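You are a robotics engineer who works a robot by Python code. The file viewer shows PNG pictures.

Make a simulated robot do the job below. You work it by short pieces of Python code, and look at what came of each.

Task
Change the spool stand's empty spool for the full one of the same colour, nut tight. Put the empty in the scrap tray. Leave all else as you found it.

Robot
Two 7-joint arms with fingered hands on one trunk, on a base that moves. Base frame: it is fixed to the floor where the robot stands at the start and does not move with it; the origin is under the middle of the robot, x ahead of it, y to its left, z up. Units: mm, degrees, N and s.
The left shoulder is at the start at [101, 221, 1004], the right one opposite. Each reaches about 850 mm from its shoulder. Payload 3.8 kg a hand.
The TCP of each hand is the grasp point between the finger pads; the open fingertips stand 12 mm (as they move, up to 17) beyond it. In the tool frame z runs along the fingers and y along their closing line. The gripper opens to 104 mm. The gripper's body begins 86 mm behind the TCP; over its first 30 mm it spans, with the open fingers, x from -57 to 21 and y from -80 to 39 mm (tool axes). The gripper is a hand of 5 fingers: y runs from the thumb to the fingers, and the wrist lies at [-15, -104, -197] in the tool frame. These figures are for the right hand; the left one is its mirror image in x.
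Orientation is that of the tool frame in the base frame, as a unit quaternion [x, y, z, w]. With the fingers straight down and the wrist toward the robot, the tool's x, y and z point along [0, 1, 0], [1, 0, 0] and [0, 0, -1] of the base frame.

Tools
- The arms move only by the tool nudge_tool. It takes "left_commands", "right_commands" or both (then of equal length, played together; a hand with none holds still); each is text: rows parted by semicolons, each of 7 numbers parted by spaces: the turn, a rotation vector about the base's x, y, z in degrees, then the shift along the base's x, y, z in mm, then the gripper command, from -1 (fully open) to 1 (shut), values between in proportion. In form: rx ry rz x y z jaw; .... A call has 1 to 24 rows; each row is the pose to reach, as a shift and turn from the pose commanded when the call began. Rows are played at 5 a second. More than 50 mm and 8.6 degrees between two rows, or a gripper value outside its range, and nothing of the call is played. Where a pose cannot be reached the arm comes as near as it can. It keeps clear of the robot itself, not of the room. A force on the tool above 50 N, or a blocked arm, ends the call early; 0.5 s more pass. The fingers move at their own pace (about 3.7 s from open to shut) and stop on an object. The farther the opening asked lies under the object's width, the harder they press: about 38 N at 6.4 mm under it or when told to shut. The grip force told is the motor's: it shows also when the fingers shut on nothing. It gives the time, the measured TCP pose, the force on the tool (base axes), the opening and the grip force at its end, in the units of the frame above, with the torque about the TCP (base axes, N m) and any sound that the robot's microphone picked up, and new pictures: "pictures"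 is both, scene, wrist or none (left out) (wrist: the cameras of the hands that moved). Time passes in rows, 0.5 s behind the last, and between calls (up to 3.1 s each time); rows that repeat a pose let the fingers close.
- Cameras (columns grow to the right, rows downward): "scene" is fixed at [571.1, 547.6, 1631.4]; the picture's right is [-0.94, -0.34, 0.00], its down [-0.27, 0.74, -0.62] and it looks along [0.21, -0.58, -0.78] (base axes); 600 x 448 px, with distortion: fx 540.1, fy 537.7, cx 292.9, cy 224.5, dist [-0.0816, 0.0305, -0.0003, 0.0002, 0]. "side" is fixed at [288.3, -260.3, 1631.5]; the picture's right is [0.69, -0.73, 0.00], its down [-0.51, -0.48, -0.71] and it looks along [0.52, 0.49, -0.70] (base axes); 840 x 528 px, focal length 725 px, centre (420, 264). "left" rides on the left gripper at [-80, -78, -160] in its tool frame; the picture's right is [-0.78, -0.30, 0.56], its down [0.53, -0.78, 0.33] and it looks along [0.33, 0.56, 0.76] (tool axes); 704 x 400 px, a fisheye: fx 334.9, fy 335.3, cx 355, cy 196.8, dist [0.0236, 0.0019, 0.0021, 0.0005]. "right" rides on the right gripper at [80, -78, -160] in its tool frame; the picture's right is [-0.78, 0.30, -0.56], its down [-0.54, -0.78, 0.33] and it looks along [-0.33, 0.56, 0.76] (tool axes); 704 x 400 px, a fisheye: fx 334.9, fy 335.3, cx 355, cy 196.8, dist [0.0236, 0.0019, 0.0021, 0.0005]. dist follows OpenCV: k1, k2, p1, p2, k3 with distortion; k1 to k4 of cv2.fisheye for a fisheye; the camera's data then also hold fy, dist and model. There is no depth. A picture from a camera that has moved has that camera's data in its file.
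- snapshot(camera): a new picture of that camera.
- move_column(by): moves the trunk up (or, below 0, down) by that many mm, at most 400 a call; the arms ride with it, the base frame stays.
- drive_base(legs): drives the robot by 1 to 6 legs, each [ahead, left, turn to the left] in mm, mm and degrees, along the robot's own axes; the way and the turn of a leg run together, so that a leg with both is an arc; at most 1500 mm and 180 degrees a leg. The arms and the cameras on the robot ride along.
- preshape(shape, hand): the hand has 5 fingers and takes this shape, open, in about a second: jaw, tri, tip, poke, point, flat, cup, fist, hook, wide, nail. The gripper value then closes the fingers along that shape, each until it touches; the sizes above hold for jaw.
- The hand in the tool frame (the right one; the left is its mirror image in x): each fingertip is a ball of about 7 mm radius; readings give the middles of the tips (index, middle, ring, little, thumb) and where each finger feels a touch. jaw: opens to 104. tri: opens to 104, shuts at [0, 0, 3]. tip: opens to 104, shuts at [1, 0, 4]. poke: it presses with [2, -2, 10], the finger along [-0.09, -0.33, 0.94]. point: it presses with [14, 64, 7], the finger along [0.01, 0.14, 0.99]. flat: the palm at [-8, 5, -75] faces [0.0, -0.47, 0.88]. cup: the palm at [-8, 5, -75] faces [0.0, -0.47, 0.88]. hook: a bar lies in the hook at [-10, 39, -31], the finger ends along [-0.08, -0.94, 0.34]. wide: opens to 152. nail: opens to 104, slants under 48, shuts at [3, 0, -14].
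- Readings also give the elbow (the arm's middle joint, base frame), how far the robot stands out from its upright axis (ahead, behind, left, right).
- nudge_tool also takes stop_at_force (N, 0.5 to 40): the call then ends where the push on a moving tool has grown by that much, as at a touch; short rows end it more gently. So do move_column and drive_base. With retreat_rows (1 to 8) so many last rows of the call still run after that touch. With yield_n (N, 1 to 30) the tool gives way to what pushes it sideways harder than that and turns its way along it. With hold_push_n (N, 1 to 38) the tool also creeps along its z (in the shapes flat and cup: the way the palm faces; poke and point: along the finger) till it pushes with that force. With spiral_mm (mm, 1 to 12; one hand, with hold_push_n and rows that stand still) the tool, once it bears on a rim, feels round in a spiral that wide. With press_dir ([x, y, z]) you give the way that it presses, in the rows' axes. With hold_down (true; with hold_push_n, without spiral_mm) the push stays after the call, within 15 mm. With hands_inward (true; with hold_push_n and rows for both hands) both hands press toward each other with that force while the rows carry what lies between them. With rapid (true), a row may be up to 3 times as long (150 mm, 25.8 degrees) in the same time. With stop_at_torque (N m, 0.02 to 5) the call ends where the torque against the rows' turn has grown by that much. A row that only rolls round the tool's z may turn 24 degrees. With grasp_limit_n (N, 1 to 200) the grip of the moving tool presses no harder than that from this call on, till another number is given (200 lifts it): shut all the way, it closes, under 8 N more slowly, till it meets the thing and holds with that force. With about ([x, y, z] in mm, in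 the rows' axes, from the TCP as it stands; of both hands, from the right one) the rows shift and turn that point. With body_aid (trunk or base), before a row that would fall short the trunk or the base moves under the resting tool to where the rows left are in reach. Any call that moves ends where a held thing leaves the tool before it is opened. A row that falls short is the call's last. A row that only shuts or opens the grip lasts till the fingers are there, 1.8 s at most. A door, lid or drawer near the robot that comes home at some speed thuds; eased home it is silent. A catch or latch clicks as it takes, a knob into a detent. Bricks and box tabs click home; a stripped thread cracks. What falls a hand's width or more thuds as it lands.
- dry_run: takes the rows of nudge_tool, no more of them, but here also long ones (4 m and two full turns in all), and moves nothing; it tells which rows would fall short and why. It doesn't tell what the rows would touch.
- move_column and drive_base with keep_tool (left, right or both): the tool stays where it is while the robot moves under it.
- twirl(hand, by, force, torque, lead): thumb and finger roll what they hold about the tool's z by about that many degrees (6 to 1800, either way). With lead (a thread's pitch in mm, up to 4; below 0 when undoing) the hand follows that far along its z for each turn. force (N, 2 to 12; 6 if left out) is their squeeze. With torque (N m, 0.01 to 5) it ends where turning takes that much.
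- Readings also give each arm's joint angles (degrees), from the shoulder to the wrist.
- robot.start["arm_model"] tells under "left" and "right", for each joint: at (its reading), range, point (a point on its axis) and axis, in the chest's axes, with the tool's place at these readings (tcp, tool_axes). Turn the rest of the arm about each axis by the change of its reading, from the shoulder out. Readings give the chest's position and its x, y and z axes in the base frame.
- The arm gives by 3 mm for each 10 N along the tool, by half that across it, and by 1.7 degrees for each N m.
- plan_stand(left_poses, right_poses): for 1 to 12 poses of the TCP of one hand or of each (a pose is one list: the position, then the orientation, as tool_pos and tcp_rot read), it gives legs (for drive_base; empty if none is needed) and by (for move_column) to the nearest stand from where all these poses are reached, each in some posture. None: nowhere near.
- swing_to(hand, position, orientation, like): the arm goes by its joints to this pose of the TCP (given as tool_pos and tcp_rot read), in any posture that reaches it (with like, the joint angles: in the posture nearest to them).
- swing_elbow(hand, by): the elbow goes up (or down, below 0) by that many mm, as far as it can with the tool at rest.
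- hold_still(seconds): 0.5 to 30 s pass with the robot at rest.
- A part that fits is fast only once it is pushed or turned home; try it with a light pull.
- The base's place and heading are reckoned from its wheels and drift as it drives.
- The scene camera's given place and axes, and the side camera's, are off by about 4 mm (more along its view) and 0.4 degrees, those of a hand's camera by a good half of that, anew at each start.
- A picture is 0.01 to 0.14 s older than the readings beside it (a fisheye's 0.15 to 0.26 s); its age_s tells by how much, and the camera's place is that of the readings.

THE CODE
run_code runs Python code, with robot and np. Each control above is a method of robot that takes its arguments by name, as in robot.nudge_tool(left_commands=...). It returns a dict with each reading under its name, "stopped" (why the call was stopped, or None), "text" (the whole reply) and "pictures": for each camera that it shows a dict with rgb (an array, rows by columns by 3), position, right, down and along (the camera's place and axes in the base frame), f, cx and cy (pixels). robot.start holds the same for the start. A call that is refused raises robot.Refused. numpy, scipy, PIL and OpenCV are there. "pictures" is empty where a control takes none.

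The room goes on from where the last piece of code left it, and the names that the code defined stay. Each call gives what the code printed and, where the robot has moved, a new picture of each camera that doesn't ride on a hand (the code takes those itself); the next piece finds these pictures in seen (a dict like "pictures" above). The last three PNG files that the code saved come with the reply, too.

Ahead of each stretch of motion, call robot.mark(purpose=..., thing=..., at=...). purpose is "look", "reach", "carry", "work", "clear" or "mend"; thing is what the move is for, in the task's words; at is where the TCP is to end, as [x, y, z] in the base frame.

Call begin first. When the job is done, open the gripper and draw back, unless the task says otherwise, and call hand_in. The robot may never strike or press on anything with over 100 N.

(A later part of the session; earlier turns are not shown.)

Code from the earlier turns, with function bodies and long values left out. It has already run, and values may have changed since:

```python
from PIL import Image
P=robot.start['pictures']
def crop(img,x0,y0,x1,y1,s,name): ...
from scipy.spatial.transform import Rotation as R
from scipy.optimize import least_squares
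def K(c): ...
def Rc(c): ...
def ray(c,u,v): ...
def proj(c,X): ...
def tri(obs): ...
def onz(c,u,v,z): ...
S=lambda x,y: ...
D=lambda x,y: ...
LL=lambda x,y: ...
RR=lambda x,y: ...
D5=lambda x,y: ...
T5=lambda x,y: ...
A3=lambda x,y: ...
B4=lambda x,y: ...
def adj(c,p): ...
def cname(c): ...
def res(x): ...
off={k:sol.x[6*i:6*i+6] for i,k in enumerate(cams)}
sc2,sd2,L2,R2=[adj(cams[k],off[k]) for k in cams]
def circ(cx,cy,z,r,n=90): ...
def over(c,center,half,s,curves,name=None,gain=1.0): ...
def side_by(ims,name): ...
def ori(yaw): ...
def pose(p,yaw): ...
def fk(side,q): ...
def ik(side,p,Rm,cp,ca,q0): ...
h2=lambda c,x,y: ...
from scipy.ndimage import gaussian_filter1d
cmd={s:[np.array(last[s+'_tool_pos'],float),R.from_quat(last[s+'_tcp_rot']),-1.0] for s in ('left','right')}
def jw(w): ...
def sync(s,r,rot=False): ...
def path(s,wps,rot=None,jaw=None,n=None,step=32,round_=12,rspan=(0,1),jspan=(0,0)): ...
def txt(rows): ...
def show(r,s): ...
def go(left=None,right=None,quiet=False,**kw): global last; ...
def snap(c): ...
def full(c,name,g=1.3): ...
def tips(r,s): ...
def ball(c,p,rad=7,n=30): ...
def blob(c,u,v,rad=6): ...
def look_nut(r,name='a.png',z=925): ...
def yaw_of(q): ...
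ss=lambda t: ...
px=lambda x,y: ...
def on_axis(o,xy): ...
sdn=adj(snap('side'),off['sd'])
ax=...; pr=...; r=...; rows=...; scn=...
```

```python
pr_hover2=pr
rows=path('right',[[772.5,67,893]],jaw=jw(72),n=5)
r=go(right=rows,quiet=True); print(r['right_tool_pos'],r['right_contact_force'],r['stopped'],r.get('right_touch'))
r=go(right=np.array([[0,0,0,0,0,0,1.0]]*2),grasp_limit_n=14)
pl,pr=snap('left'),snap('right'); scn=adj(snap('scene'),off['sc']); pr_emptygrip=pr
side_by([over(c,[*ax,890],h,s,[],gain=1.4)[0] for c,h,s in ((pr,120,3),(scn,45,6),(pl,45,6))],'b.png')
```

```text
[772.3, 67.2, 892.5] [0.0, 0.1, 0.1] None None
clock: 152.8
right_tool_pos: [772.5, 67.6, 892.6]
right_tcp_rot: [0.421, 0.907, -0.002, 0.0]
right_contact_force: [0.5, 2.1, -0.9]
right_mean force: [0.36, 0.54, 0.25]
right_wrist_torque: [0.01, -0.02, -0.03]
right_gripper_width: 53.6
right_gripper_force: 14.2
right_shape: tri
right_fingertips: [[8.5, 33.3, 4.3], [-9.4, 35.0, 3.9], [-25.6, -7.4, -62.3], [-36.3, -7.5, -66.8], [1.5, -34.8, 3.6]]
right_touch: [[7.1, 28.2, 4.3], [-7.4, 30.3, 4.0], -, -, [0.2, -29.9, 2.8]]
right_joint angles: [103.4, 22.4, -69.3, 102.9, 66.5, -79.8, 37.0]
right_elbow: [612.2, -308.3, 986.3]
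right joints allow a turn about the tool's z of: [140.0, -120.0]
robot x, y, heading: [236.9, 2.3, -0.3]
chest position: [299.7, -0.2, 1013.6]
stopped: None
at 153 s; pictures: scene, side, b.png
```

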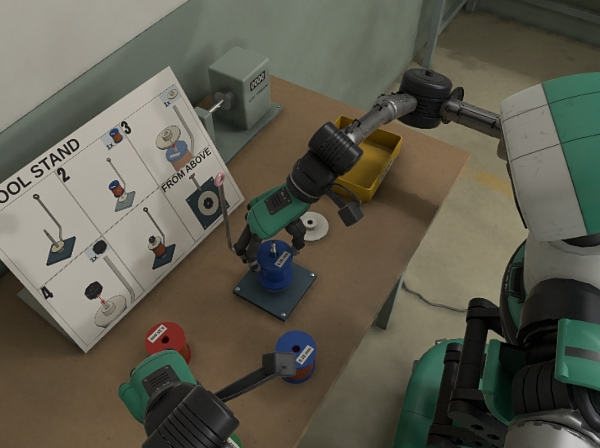

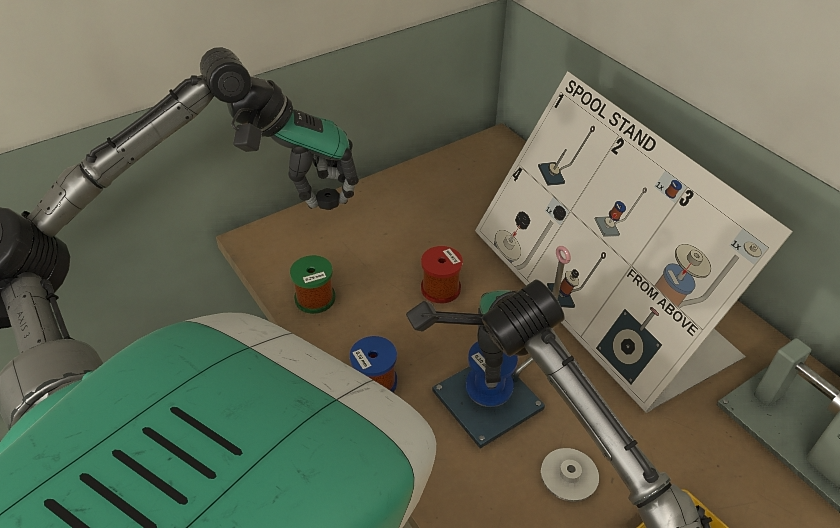

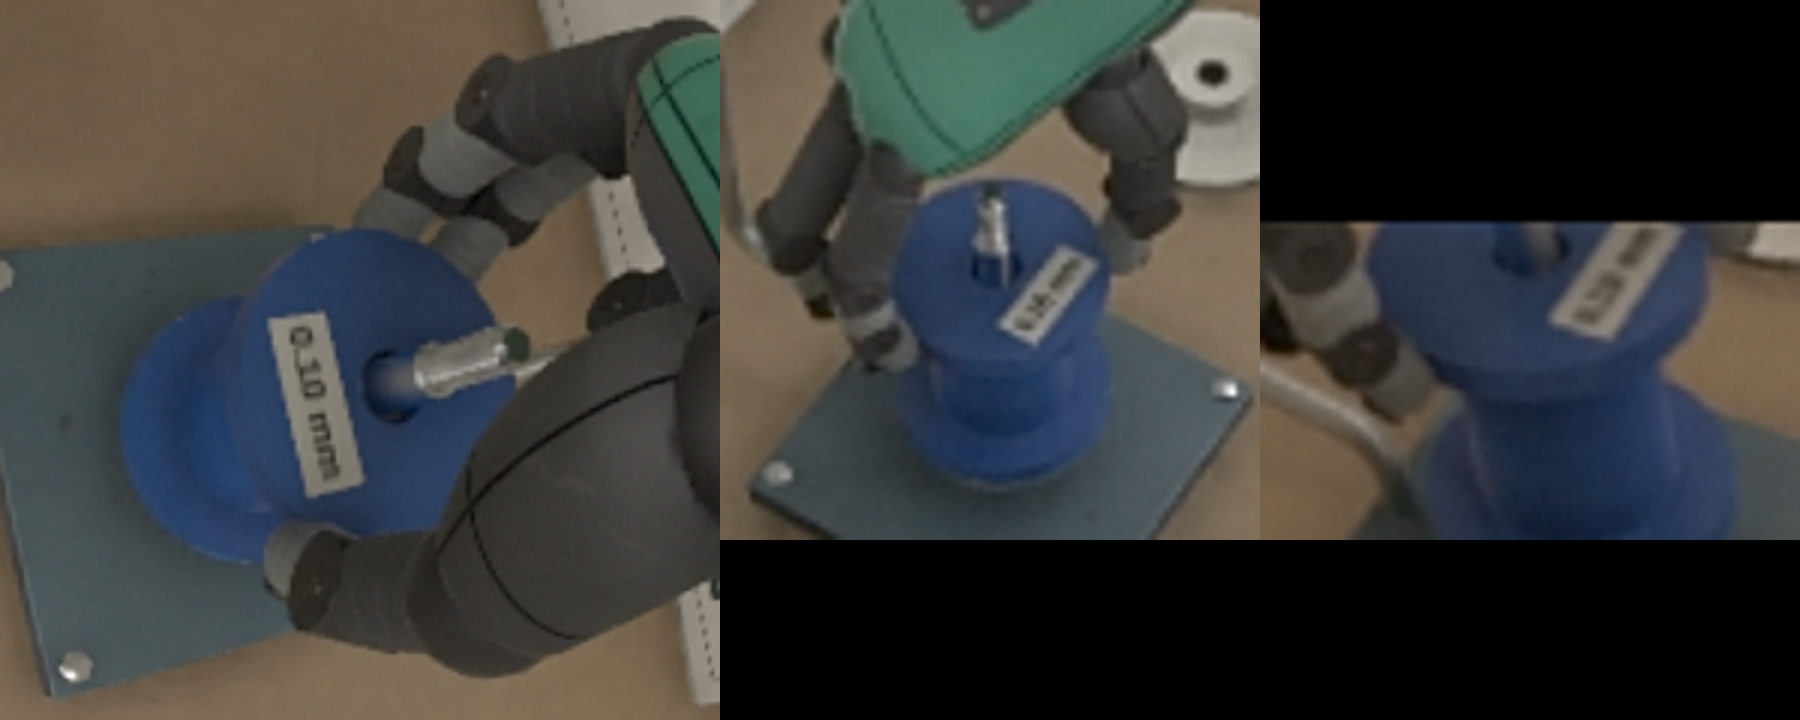

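```python
spool_on=cmd['right'][0].copy()
up=np.array([[0,0,0,0,0,z,1] for z in (4,12,24,39,56,74,92,108)],float)
sv=[cmd['right'][0].copy()]; cmd['right'][0]=cmd['right'][0]+[0,0,108]
p2=path('right',[[772.5,67,1024],[762,-20,1024],[727,-272,950],[727,-272,873]],rot=ori(15),n=16,round_=9,rspan=(0.15,0.85)); p2[:,5]+=108
cmd['right'][0]=sv[0]; rows=np.r_[up,p2]; print(rows[7:13].round(1))
d=robot.dry_run(right_commands=txt(rows)); print(d['text'])
if 'every row is in reach' in d['text']:
    robot.mark(purpose='carry',thing='empty spool',at=[727,-272,863])
    r=go(right=rows)
    pl,pr=snap('left'),snap('right'); full(pr,'a.png'); pl_bare=pl
    scn=adj(snap('scene'),off['sc']); sdn=adj(snap('side'),off['sd']); sc_bare,sd_bare=scn,sdn
    side_by([over(c,[*ax,870],h,s,[],gain=1.3)[0] for c,h,s in ((sdn,50,7),(scn,40,7),(pl,50,6))],'b.png')
```

```text
[[  0.    0.    0.    0.    0.  108.    1. ]
 [  0.    0.   -0.   -0.1  -0.8 121.6   1. ]
 [  0.    0.   -0.   -1.4 -11.7 130.5   1. ]
 [  0.    0.   -0.   -4.3 -35.7 131.    1. ]
 [  0.    0.   -1.6  -7.8 -64.2 131.    1. ]
 [  0.    0.   -4.1 -11.7 -95.5 128.3   1. ]]
every row is in reach
right fingertips at the last pose, as now bent (base frame): [[758.0, -255.0, 870.0], [763.0, -272.0, 870.0], [727.0, -298.0, 936.0], [729.0, -309.0, 941.0], [693.0, -280.0, 871.0]]
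clock: 158.2
right_tool_pos: [728.1, -272.7, 871.9]
right_tcp_rot: [0.608, 0.794, -0.003, -0.001]
right_contact_force: [-0.5, -0.2, -0.5]
right_wrist_torque: [-0.01, 0.01, 0.01]
right_gripper_width: 53.3
right_gripper_force: 14.3
right_shape: tri
right_fingertips: [[9.1, 32.6, 4.2], [-9.3, 33.8, 4.0], [-23.9, -5.8, -64.9], [-37.0, -5.4, -71.0], [1.3, -36.5, 2.8]]
right_touch: [[7.5, 29.4, 4.3], [-9.1, 29.9, 4.9], -, -, [0.6, -31.3, 3.1]]
right_joint angles: [86.0, 86.9, -53.0, 129.9, 80.5, -69.0, 29.6]
right_elbow: [379.0, -514.3, 998.3]
right joints allow a turn about the tool's z of: [150.0, -190.0]
robot x, y, heading: [236.9, 2.3, -0.3]
chest position: [298.0, -0.7, 1013.7]
stopped: None
at 158 s; pictures: scene, side, a.png, b.png
```

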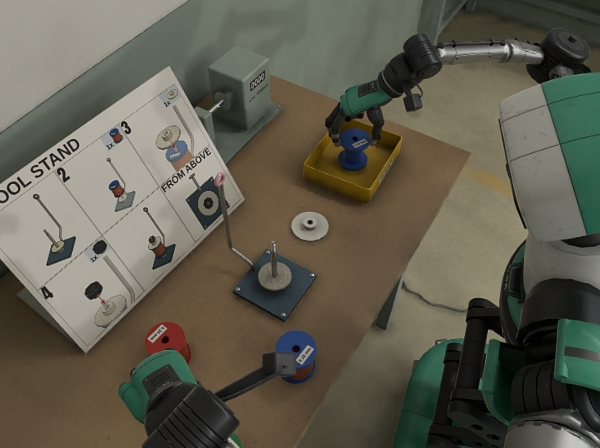

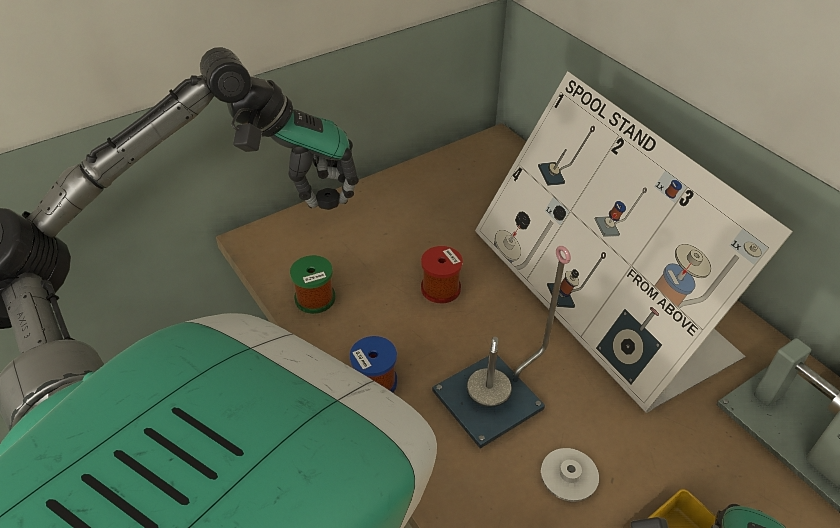

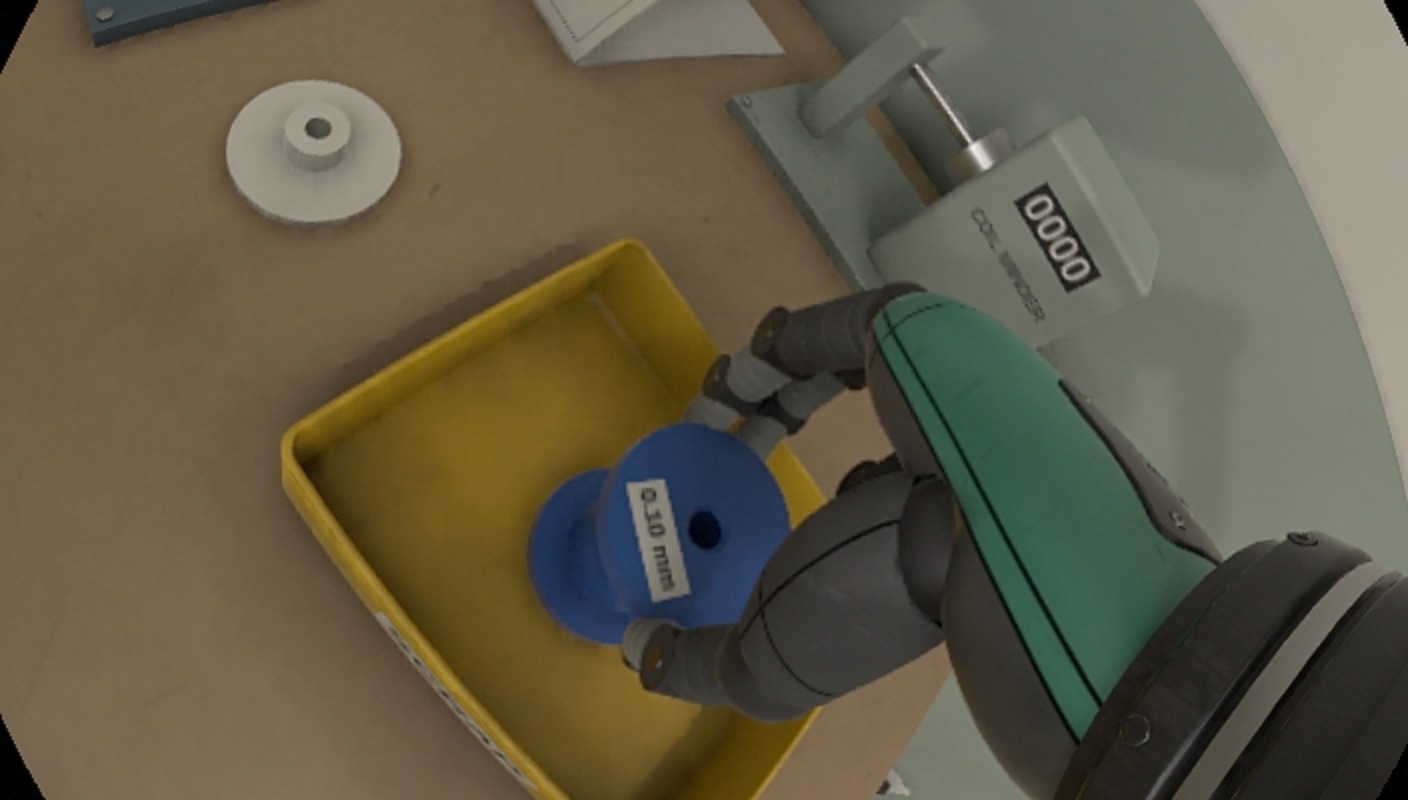

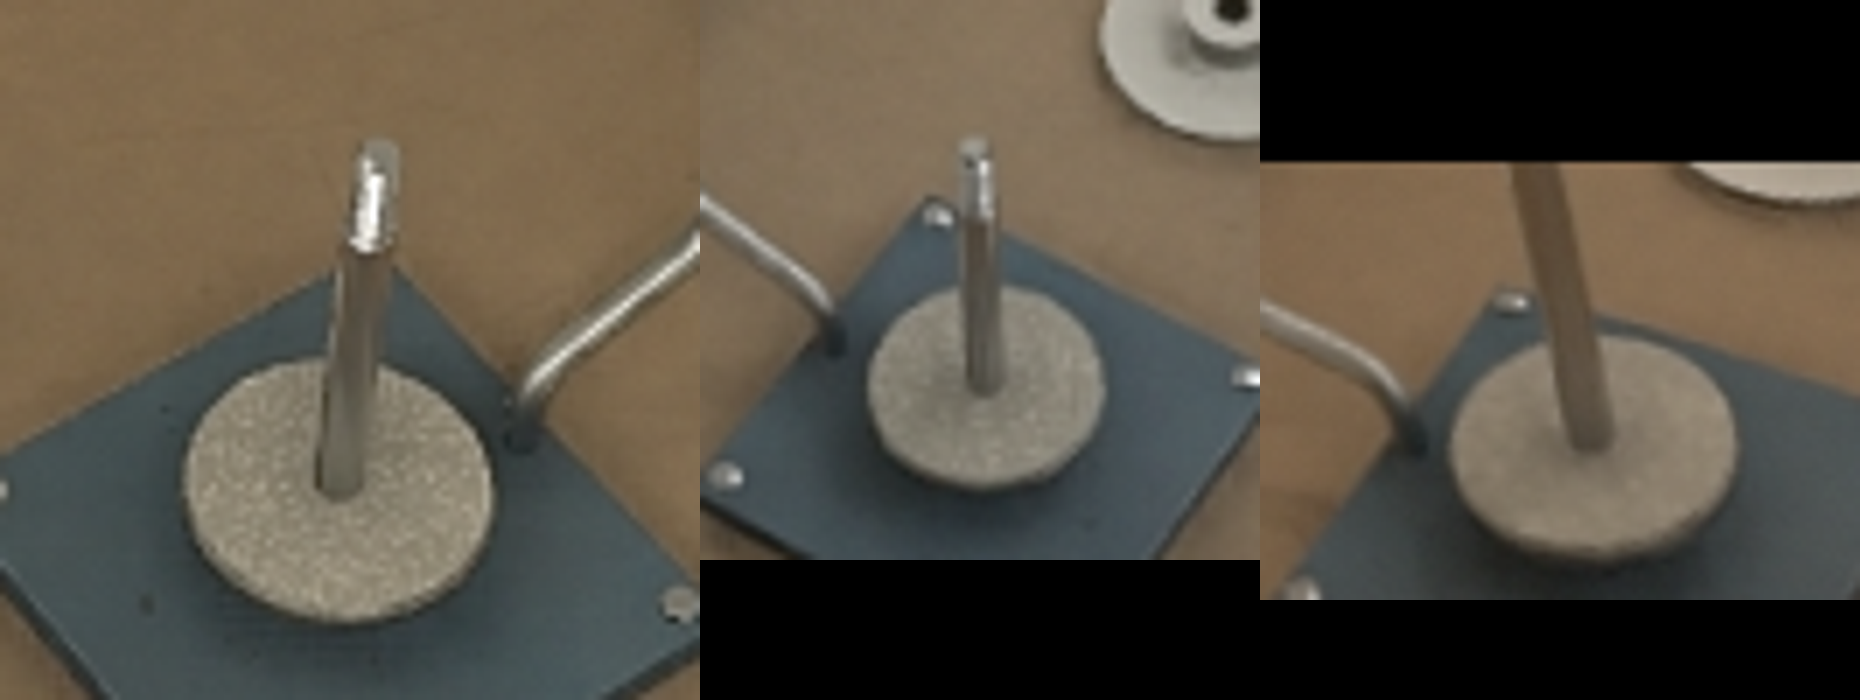

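```python
pr_emptyheld=pr
rows=np.array([[0,0,0,0,0,-2.5*i,1] for i in range(1,8)])
r=go(right=rows,stop_at_force=2.5,quiet=True); print(r['right_tool_pos'],r['right_contact_force'],r['stopped'])
if r['stopped']:
    cmd['right'][0][:2]=[727,-272]
    robot.mark(purpose='clear',thing='empty spool',at=[727,-272,900])
    r=go(right=np.array([[0,0,0,0,0,0,jw(78)]]),quiet=True); print(r['right_gripper_width'],r['right_contact_force'],r['right_tool_pos'])
    robot.mark(purpose='reach',thing='full blue spool',at=[685,200,860])
    rows=path('right',[[727,-272,915],[712,-130,962],[692,150,962],[685,200.4,935],[685,200.4,907.5]],rot=ori(40),jaw=jw(78),round_=12,step=38,rspan=(0.1,0.8))
    d=robot.dry_run(right_commands=txt(np.r_[rows,[rows[-1]+[0,0,0,0,0,-50,0]]])); print(d['text'])
    if 'every row is in reach' in d['text']:
        r=go(right=rows)
        pl,pr=snap('left'),snap('right')
        full(pr,'a.png')
        def cr(c,x0,y0,x1,y1,s,g=1.4): return Image.fromarray(np.clip(255*(c['rgb'][y0:y1,x0:x1]/255.)**(1/g),0,255).astype(np.uint8)).resize(((x1-x0)*s,(y1-y0)*s),Image.BICUBIC)
        side_by([cr(c,230,210,380,340,6) for c in (pr_hover2,pr)],'b.png')
```

```text
[727.9, -272.1, 865.0] [-0.6, 0.9, 0.1] stopped in row 6 (right hand): the force on the tool changed by as much as was asked; the commanded pose now lies on the row's line, as far along as the tool got
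79.7 [0.0, 0.4, 0.6] [727.8, -272.1, 864.7]
every row is in reach
right fingertips at the last pose, as now bent (base frame): [[715.0, 237.0, 853.0], [725.0, 222.0, 853.0], [696.0, 177.0, 915.0], [702.0, 168.0, 919.0], [648.0, 169.0, 854.0]]
clock: 166.0
right_tool_pos: [685.2, 199.9, 907.9]
right_tcp_rot: [0.422, 0.906, -0.001, -0.002]
right_contact_force: [0.2, 0.0, -0.9]
right_wrist_torque: [0.01, -0.02, 0.0]
right_gripper_width: 79.7
right_gripper_force: 0.1
right_shape: tri
right_fingertips: [[8.7, 46.7, 4.1], [-8.5, 44.1, 2.9], [-24.9, -6.7, -55.7], [-36.8, -7.9, -61.4], [-0.2, -47.4, 2.8]]
right_joint angles: [109.8, -0.1, -73.5, 97.2, 62.5, -85.0, 54.5]
right_elbow: [625.5, -194.3, 1013.0]
right joints allow a turn about the tool's z of: [70.0, -110.0]
robot x, y, heading: [236.9, 2.3, -0.3]
chest position: [298.0, -0.5, 1013.7]
stopped: None
at 166 s; pictures: scene, side, a.png, b.png
```

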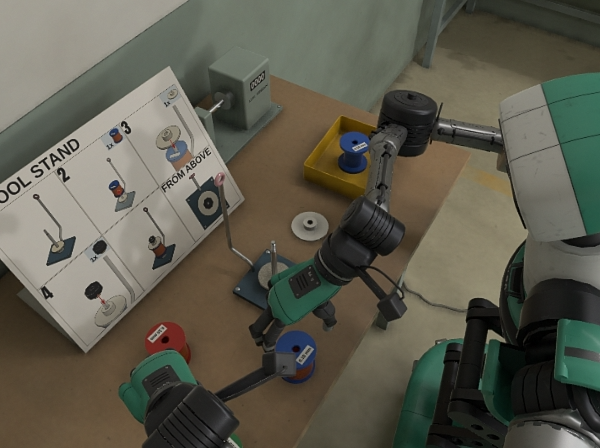

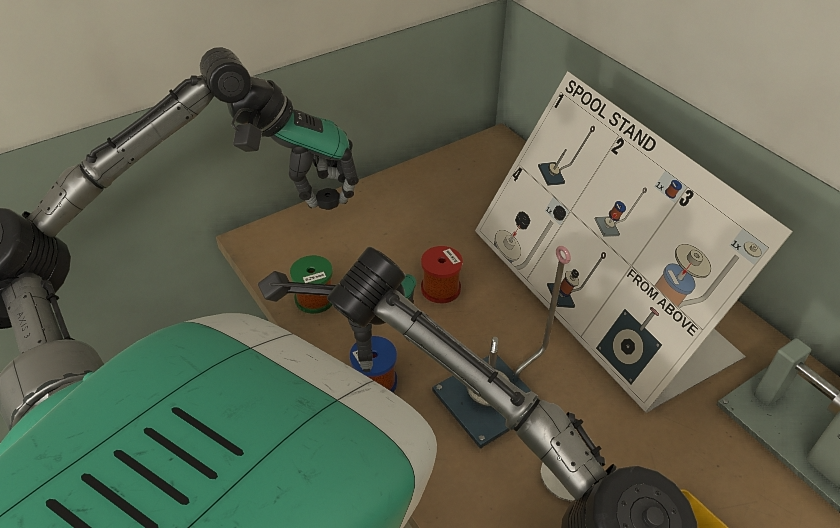

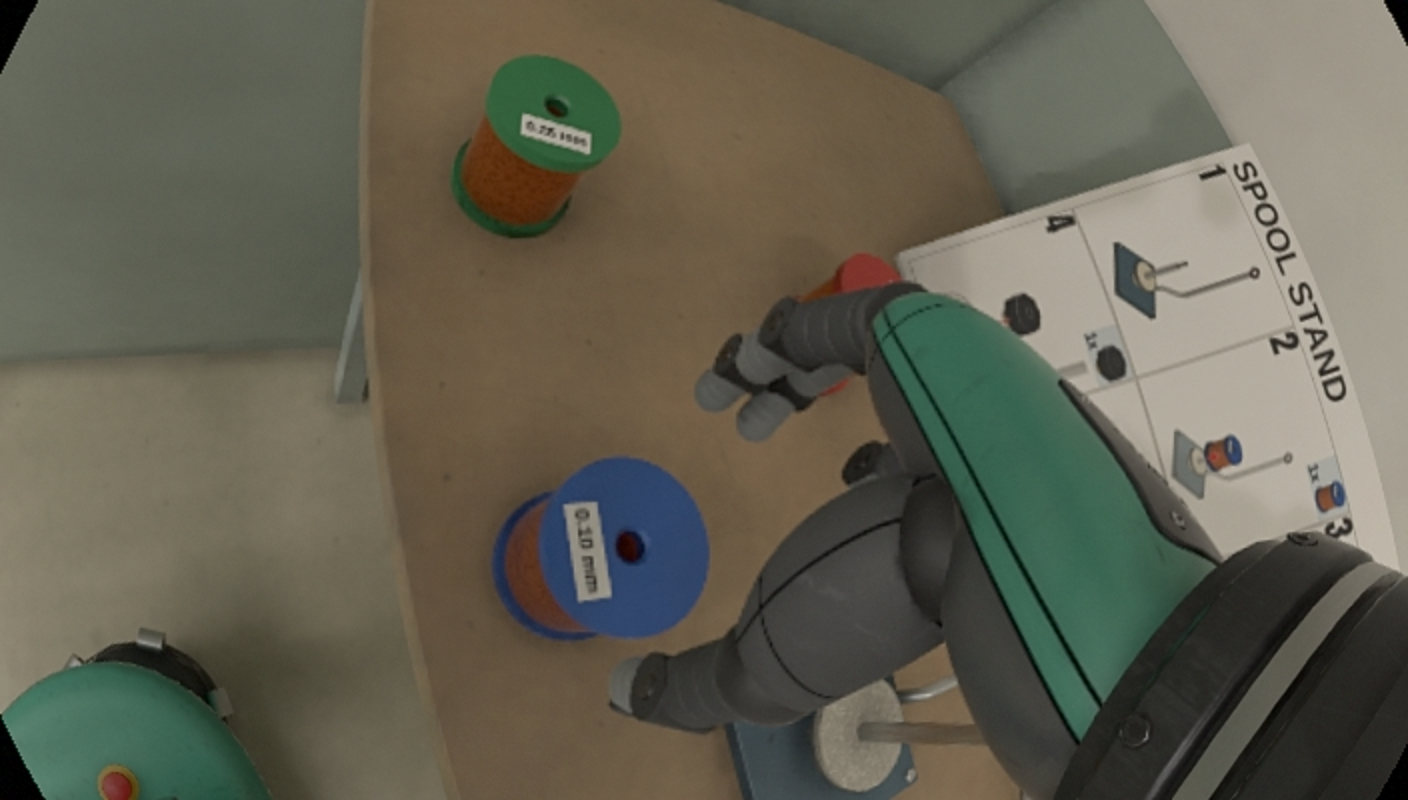

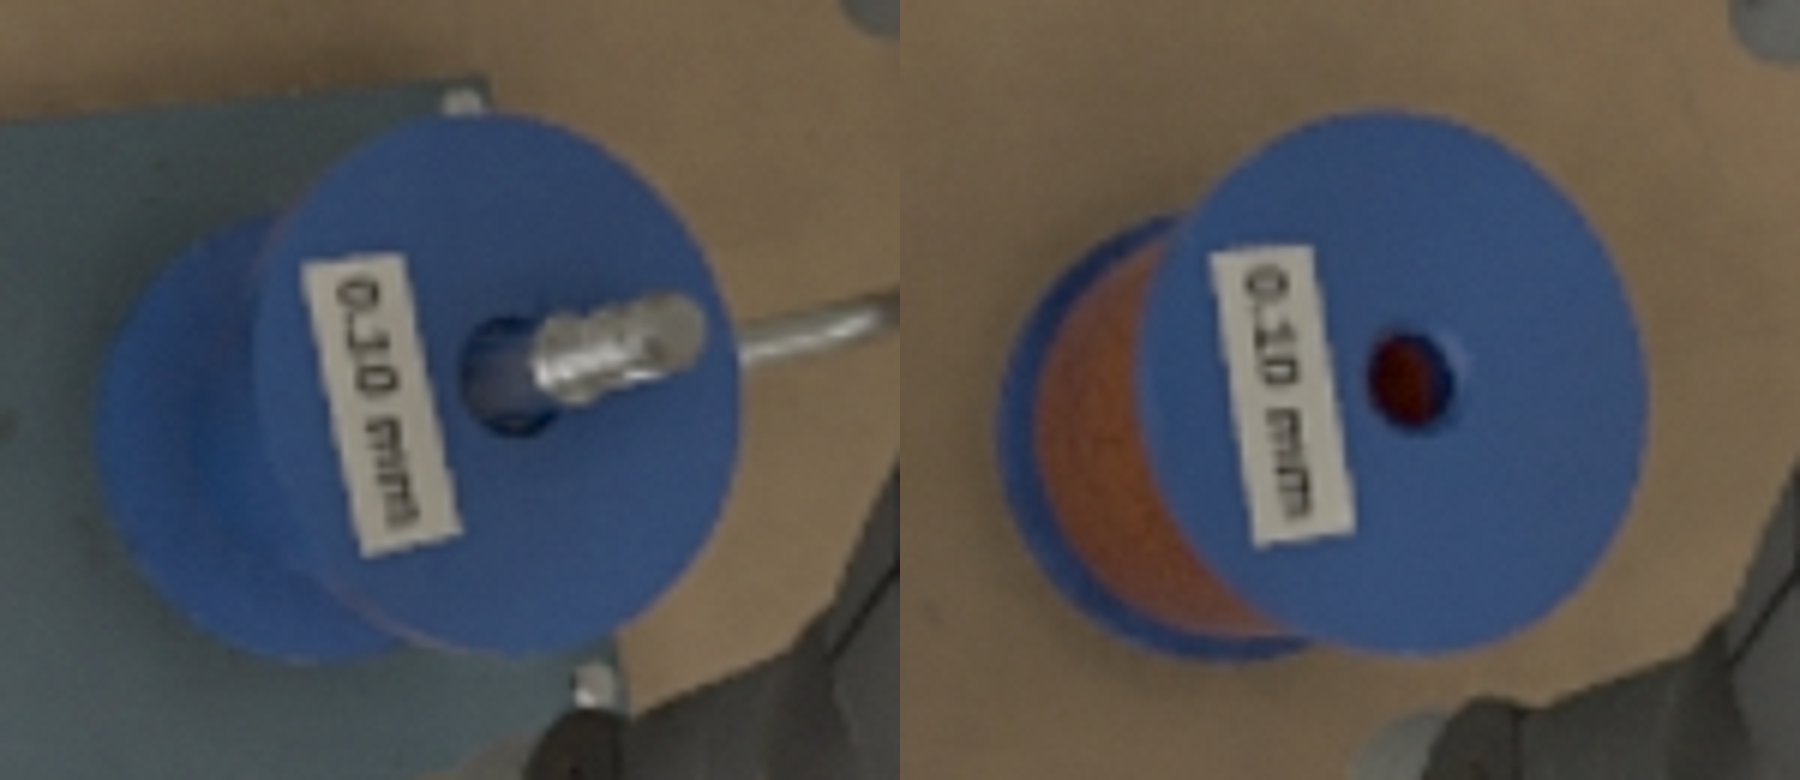

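```python
rows=path('right',[[685.3,200.2,860.5]],jaw=jw(72),n=5)
r=go(right=rows,quiet=True); print(r['right_tool_pos'],r['right_contact_force'],r['stopped'],r.get('right_touch'))
r=go(right=np.array([[0,0,0,0,0,0,1.0]]*2),grasp_limit_n=22)
pl,pr=snap('left'),snap('right'); pr_fullgrip=pr
side_by([cr(c,250,190,410,340,4) for c in (pr_emptygrip,pr)]+[over(pl,[686,201,850],60,5,[],gain=1.4)[0]],'b.png')
```

```text
[685.1, 199.6, 858.9] [-0.9, -0.7, -0.9] None None
clock: 169.8
right_tool_pos: [685.1, 199.4, 858.7]
right_tcp_rot: [0.422, 0.906, -0.002, -0.002]
right_contact_force: [-0.8, 0.3, -0.6]
right_mean force: [-0.07, -0.01, -0.02]
right_wrist_torque: [0.05, 0.05, 0.01]
right_gripper_width: 48.6
right_gripper_force: 21.9
right_shape: tri
right_fingertips: [[9.2, 31.9, 3.9], [-9.4, 33.1, 4.1], [-24.2, -6.2, -65.0], [-35.8, -6.3, -69.7], [-1.5, -33.7, 3.4]]
right_touch: [[7.7, 30.5, -1.4], [-8.1, 28.9, 1.7], -, -, [-0.7, -28.6, 3.2]]
right_joint angles: [105.2, 1.2, -77.8, 99.7, 57.6, -81.9, 56.4]
right_elbow: [625.6, -200.6, 986.6]
right joints allow a turn about the tool's z of: [70.0, -120.0]
robot x, y, heading: [236.9, 2.3, -0.3]
chest position: [298.4, -0.4, 1013.7]
stopped: None
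at 170 s; pictures: scene, side, b.png
```

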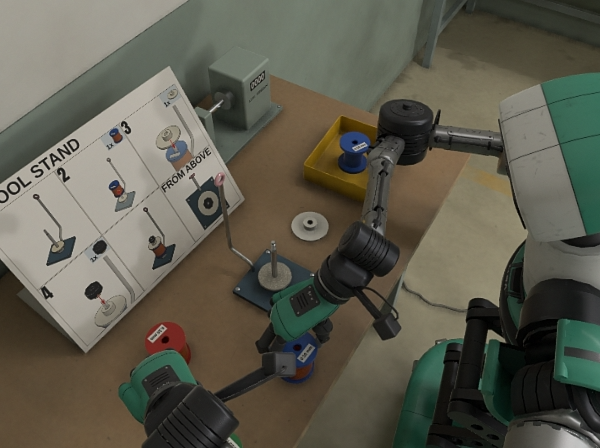

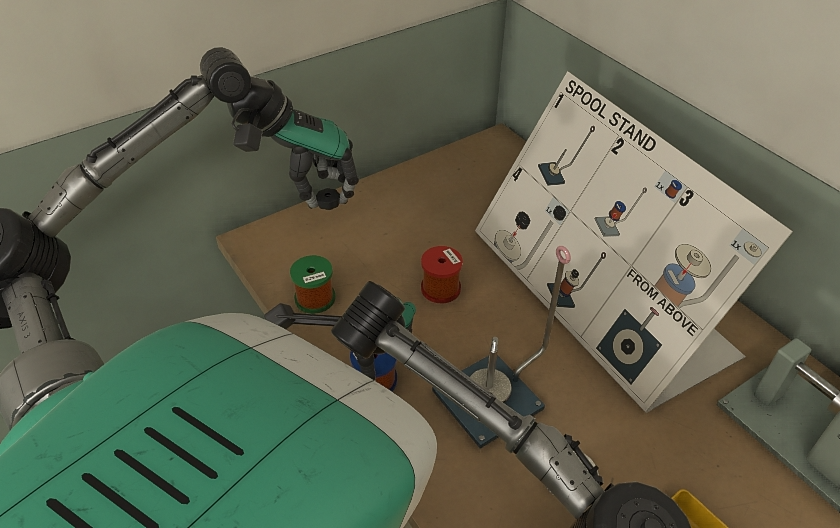

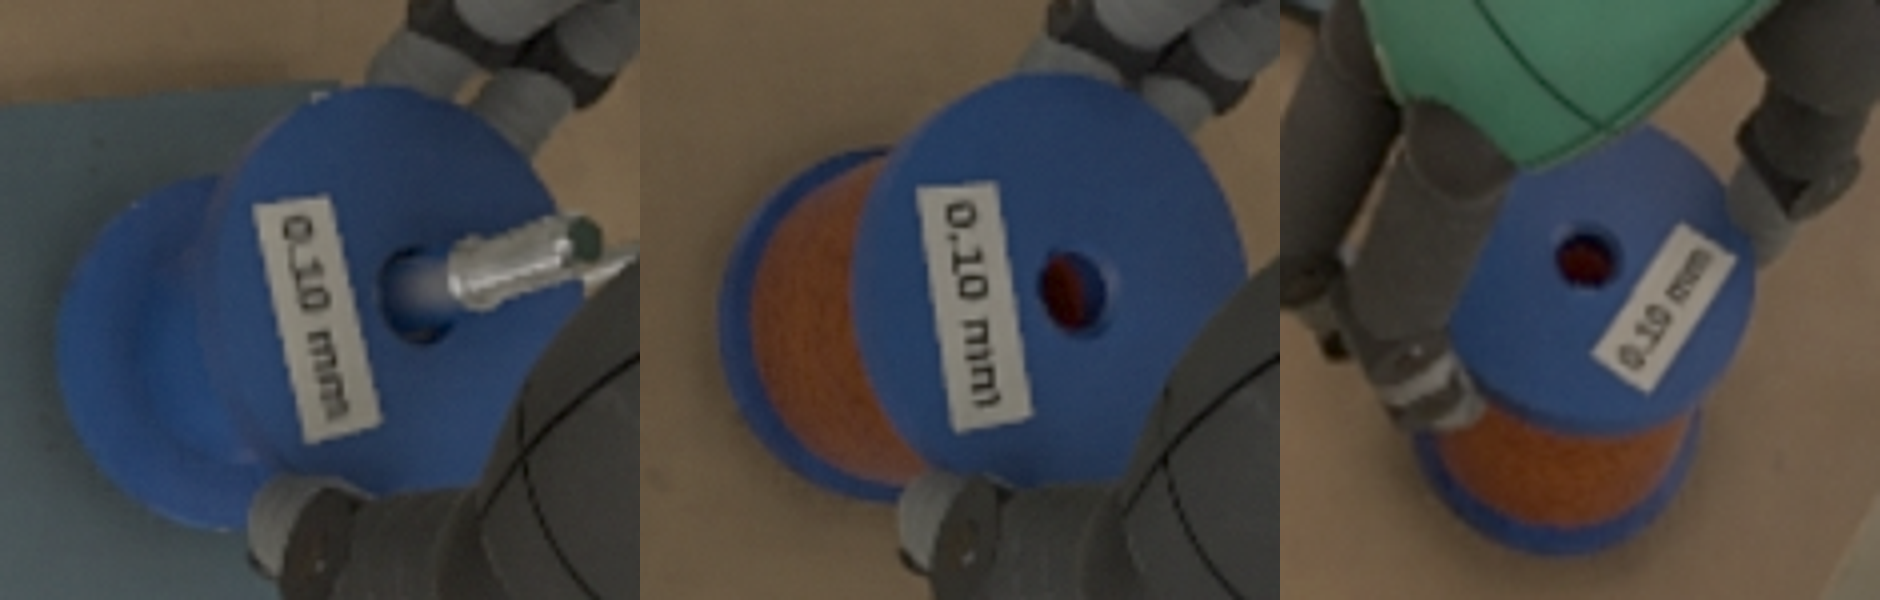

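```python
from scipy.ndimage import map_coordinates, gaussian_filter
from scipy.spatial import ConvexHull
def toolcam(c):   # right camera in the tool frame
    d=dict(c); M=np.array([[-0.78,0.30,-0.56],[-0.54,-0.78,0.33],[-0.33,0.56,0.76]])
    M0=Rc(P['right'])@R.from_quat(robot.start['right_tcp_rot']).as_matrix(); U,_,Vt=np.linalg.svd(M0); M=U@Vt
    d['position']=np.array([80.,-78.5,-160.]); d['right'],d['down'],d['along']=M; return d
def ring(p,a,r,n=72):
    u=np.cross(a,[1,0,0.]);u/=np.linalg.norm(u);v=np.cross(a,u);t=np.linspace(0,2*np.pi,n,endpoint=False)
    return p+r*(np.outer(np.cos(t),u)+np.outer(np.sin(t),v))
def axis(x,sg): a=np.array([np.tan(np.radians(x[3])),np.tan(np.radians(x[4])),sg]); return a/np.linalg.norm(a)
def hulls(c,x,parts,sg):
    a=axis(x,sg); H=[]
    for (d0,d1,rr) in parts:
        p=proj(c,np.r_[ring(x[:3]+a*d0,a,rr),ring(x[:3]+a*d1,a,rr)]); H.append(ConvexHull(p))
    return H
def blue(c):
    f=c['rgb'].astype(float); return (f[...,2]-f[...,0])
def edges(c,x,parts,sg,w,feat=blue,minstep=14):
    F=feat(c); H=hulls(c,x,parts,sg); out=[]
    for k,h in enumerate(H):
        V=h.points[h.vertices]; Vn=np.roll(V,-1,0); M=(V+Vn)/2; Tn=Vn-V; N=np.c_[Tn[:,1],-Tn[:,0]]; N/=np.linalg.norm(N,axis=1)[:,None]+1e-9
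        for m,n in zip(M,N):
            if k>0 and (H[0].equations[:,:2]@m+H[0].equations[:,2]).max()<3: continue
            if k==0 and len(H)>1 and (H[1].equations[:,:2]@m+H[1].equations[:,2]).max()<-1e9: continue
            s=np.arange(-w,w+.01,.25); q=m+np.outer(s,n)
            if q.min()<1 or q[:,0].max()>F.shape[1]-2 or q[:,1].max()>F.shape[0]-2: continue
            v=map_coordinates(F,[q[:,1],q[:,0]],order=1); g=-gaussian_filter1d(v,2.5,order=1); i=g.argmax()
            if 2<i<len(s)-3 and v[max(i-7,0)]-v[min(i+7,len(s)-1)]>minstep: out.append((k,*q[i]))
    return np.array(out)
def fit(cs,x0,parts,sg,ws=(7,4,2.5),feat=blue,free=None,minstep=14):
    x=np.array(x0,float); free=list(range(5)) if free is None else free
    for w in ws:
        E=[edges(c,x,parts,sg,w,feat,minstep) for c in cs]
        def f(y):
            z=x.copy(); z[free]=y; o=[]
            for c,e in zip(cs,E):
                if len(e)==0: continue
                for k,h in enumerate(hulls(c,z,parts,sg)):
                    q=e[e[:,0]==k,1:]
                    if len(q): o.append((q@h.equations[:,:2].T+h.equations[:,2]).max(1))
            return np.concatenate(o)
        s=least_squares(f,x[free],loss='cauchy',f_scale=.5,diff_step=None,x_scale=1.0); x[free]=s.x
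    return x,np.median(np.abs(s.fun)),[len(e) for e in E]
def drawfit(c,x,parts,sg,half,s,gain=1.4):
    a=axis(x,sg); return over(c,x[:3]+a*parts[-1][1]/2,half,s,[ring(x[:3]+a*d,a,p[2]) for p in parts for d in p[:2]],gain=gain)[0]
for Rr_,H_ in ((31.5,63),(32,63),(32,64),(32,62)):
    SP=[(0,6.5,Rr_),(H_-6.5,H_,Rr_)]
    for nm,c,z in (('hover',pr_hover2,46),('emptygrip',pr_emptygrip,-1),('emptyheld',pr_emptyheld,-1),('fullgrip',pr_fullgrip,-3)):
        x,e,n=fit([toolcam(c)],[-1,0,z,0,0],SP,1); print(Rr_,H_,nm,x.round(2),round(e,2),n)
SP=[(0,6.5,31.5),(56.5,63,31.5)]
side_by([drawfit(toolcam(c),fit([toolcam(c)],[-1,0,-2,0,0],SP,1)[0],SP,1,85,5) for c in (pr_emptygrip,pr_fullgrip)],'b.png')
```

```text
31.5 63 hover [-2.95 -0.7  45.98  1.44 -0.85] 0.23 [97]
31.5 63 emptygrip [-5.65  1.03  0.54  2.96 -4.5 ] 0.31 [81]
31.5 63 emptyheld [-4.78 -0.77 -1.19  2.84 -3.23] 0.49 [87]
31.5 63 fullgrip [-2.65 -3.81 -8.65  0.51  4.47] 0.21 [83]
32 63 hover [-4.13  0.42 48.95  1.56 -1.  ] 0.17 [96]
32 63 emptygrip [-2.72  1.34  1.33 -0.79 -4.03] 0.38 [67]
32 63 emptyheld [-5.92  0.32  0.93  3.01 -3.47] 0.47 [85]
32 63 fullgrip [-3.86 -2.73 -6.41  0.69  4.38] 0.24 [83]
32 64 hover [-4.15  0.44 49.11  1.32 -0.78] 0.22 [97]
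32 64 emptygrip [-2.75  1.34  1.31 -0.94 -3.69] 0.38 [67]
32 64 emptyheld [-6.07  0.42  1.32  2.78 -3.18] 0.44 [86]
32 64 fullgrip [-3.93 -2.66 -6.26  0.49  4.52] 0.2 [84]
32 62 hover [-4.18  0.45 48.82  1.88 -1.25] 0.13 [96]
32 62 emptygrip [-2.73  1.34  1.16 -0.47 -4.39] 0.44 [66]
32 62 emptyheld [-5.82  0.15  0.68  3.19 -3.6 ] 0.53 [83]
32 62 fullgrip [-3.75 -2.92 -6.76  0.84  4.22] 0.25 [83]
at 170 s; pictures: b.png
```

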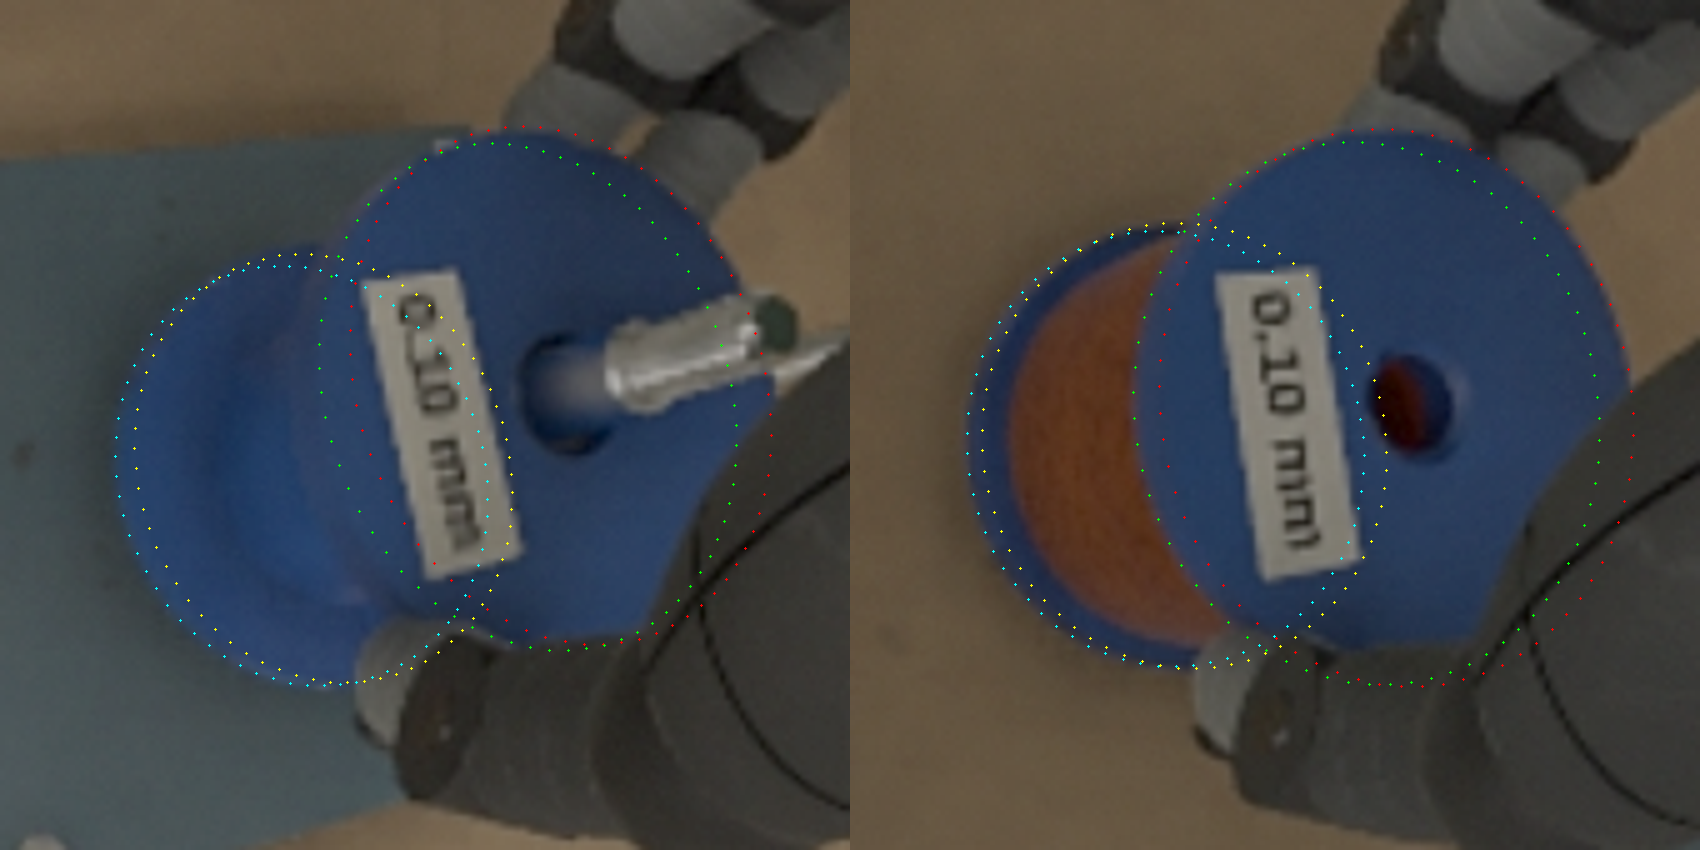

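```python
robot.mark(purpose='carry',thing='full blue spool',at=[772,67,892])
rows=path('right',[[685.3,200.2,930],[700,178,1016],[772.5,67,1016],[772.5,67,1005]],round_=12,step=26)
r=go(right=rows)
pl,pr=snap('left'),snap('right'); scn=adj(snap('scene'),off['sc']); sdn=adj(snap('side'),off['sd'])
xt,e,n=fit([toolcam(pr)],[-2,-2,-6,0,3],SP,1); print('tool',xt.round(2),e,n)
xw,e,n=fit([scn,sdn],[773,67,1008,2,2],SP,-1,ws=(5,3,2)); print('world',xw.round(2),e,n, (xw[:3]+63*axis(xw,-1)).round(1))
side_by([drawfit(toolcam(pr),xt,SP,1,85,4),drawfit(scn,xw,SP,-1,42,7),drawfit(sdn,xw,SP,-1,55,5)],'b.png')
```

```text
clock: 173.3
right_tool_pos: [773.4, 65.2, 1006.2]
right_tcp_rot: [0.422, 0.906, -0.001, -0.003]
right_contact_force: [0.3, -0.6, -3.5]
right_wrist_torque: [-0.02, 0.02, -0.02]
right_gripper_width: 47.0
right_gripper_force: 22.3
right_shape: tri
right_fingertips: [[9.2, 31.9, 3.9], [-9.9, 32.4, 4.1], [-25.2, -4.3, -67.1], [-37.4, -4.7, -69.5], [-1.5, -33.7, 3.4]]
right_touch: [[7.9, 30.8, -0.4], [-9.5, 29.0, 1.7], -, -, [-1.1, -28.8, 3.3]]
right_joint angles: [112.1, 16.4, -59.6, 93.4, 73.5, -90.6, 32.7]
right_elbow: [619.4, -283.0, 1033.7]
right joints allow a turn about the tool's z of: [110.0, -100.0]
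robot x, y, heading: [236.9, 2.3, -0.3]
chest position: [298.1, -0.9, 1013.1]
stopped: None
tool [-3.12 -3.69 -8.4   1.4   4.75] 0.24538822837064345 [86]
world [ 775.99   65.64 1008.3     2.77    4.48] 0.23947379383728418 [116, 102] [779.   70.6 945.6]
at 173 s; pictures: scene, side, b.png
```

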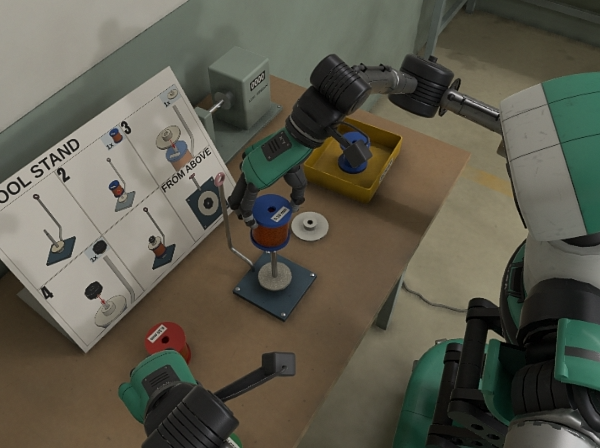

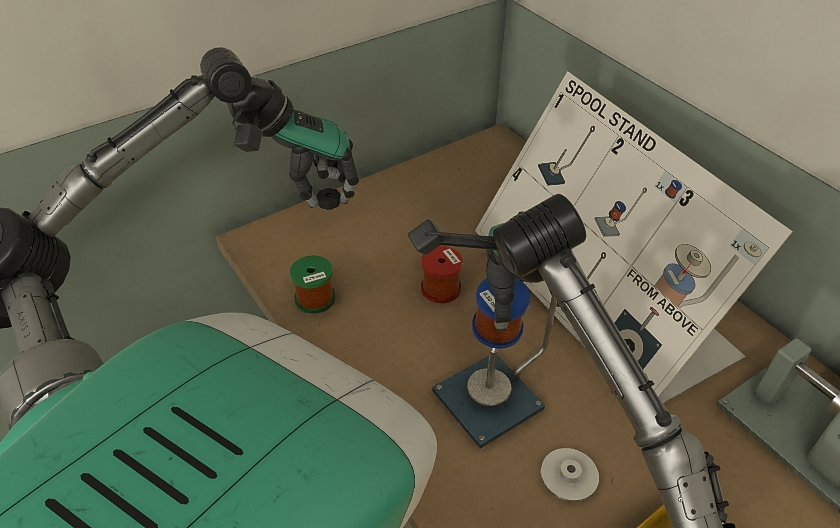

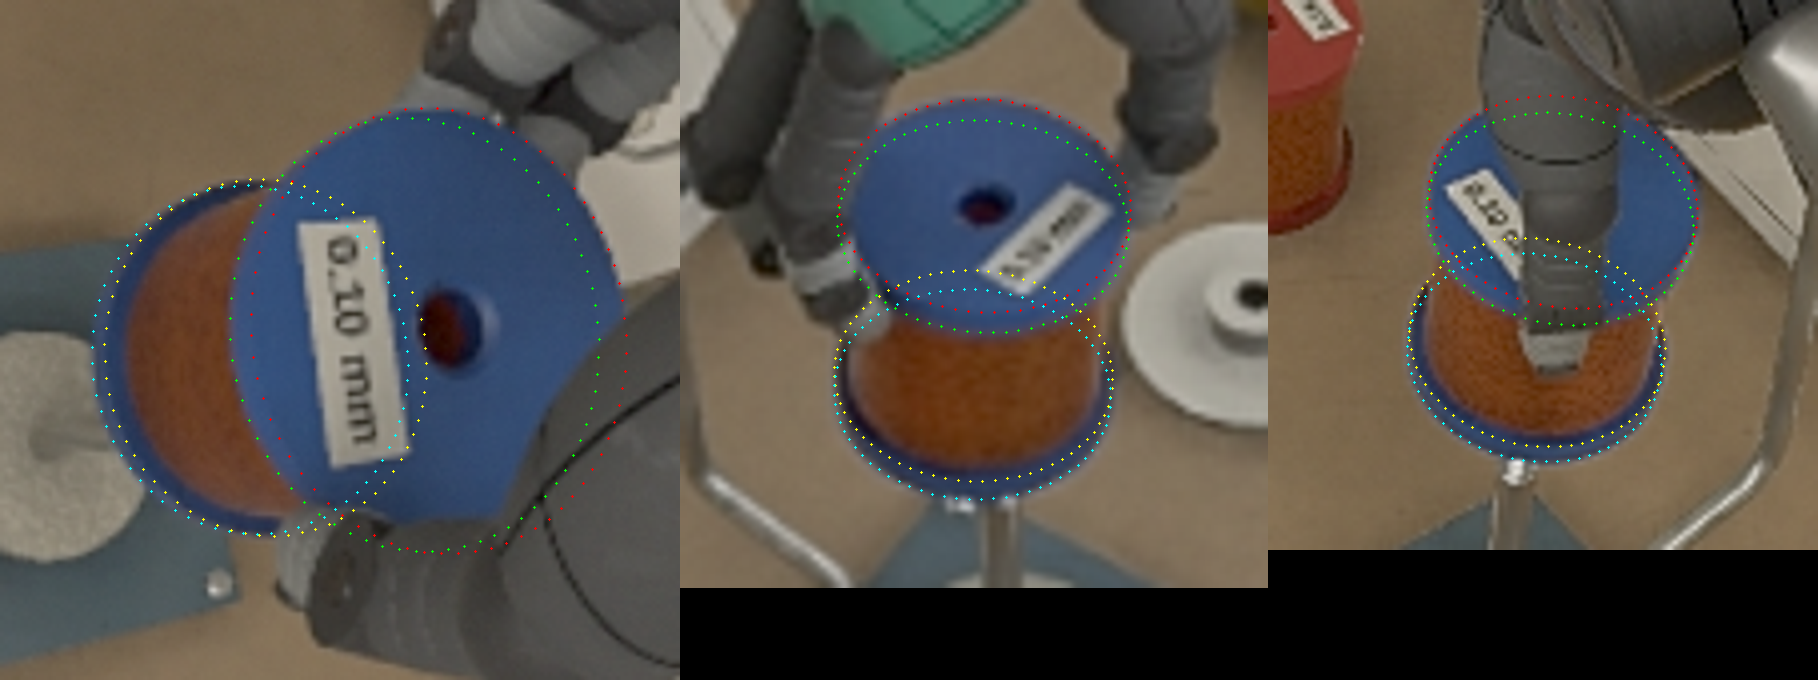

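```python
for Rr_ in (31.5,32):
    SPx=[(0,6.5,Rr_),(56.5,63,Rr_)]
    x,e,n=fit([sc2,sd2],[687,202,861,0,0],SPx,-1,ws=(3,2)); print('table',x.round(2),round(e,2),n,(x[:3]+63*axis(x,-1)).round(1))
    for i in range(2):
        scn=adj(snap('scene'),off['sc']); sdn=adj(snap('side'),off['sd'])
        x,e,n=fit([scn,sdn],xw,SPx,-1,ws=(3,2)); print('now',x.round(2),round(e,2),n,(x[:3]+63*axis(x,-1)).round(1))
a_=[774.5,68.7]
cv=[circ(*a_,928.8,3.5,16),circ(*a_,829,27),circ(*a_,829,4.5,16),circ(*a_,905,4.5,16)]
side_by([over(c,[*ax,875],h,s,cv,gain=1.3)[0] for c,h,s in ((sd_bare,42,10),(sc_bare,35,12))],'b.png')
```

```text
table [687.22 202.13 860.41   0.29   0.36] 0.22 [113, 118] [687.5 202.5 797.4]
now [ 775.95   65.64 1008.34    2.83    4.51] 0.22 [117, 102] [779.   70.6 945.6]
now [ 775.97   65.68 1008.34    2.79    4.47] 0.22 [117, 102] [779.   70.6 945.6]
table [687.27 202.12 860.73   0.26   0.31] 0.25 [113, 120] [687.6 202.5 797.7]
now [ 776.22   65.72 1008.49    2.59    4.45] 0.26 [114, 102] [779.1  70.6 945.7]
now [ 776.25   65.75 1008.48    2.58    4.44] 0.25 [114, 102] [779.1  70.6 945.7]
at 173 s; pictures: b.png
```

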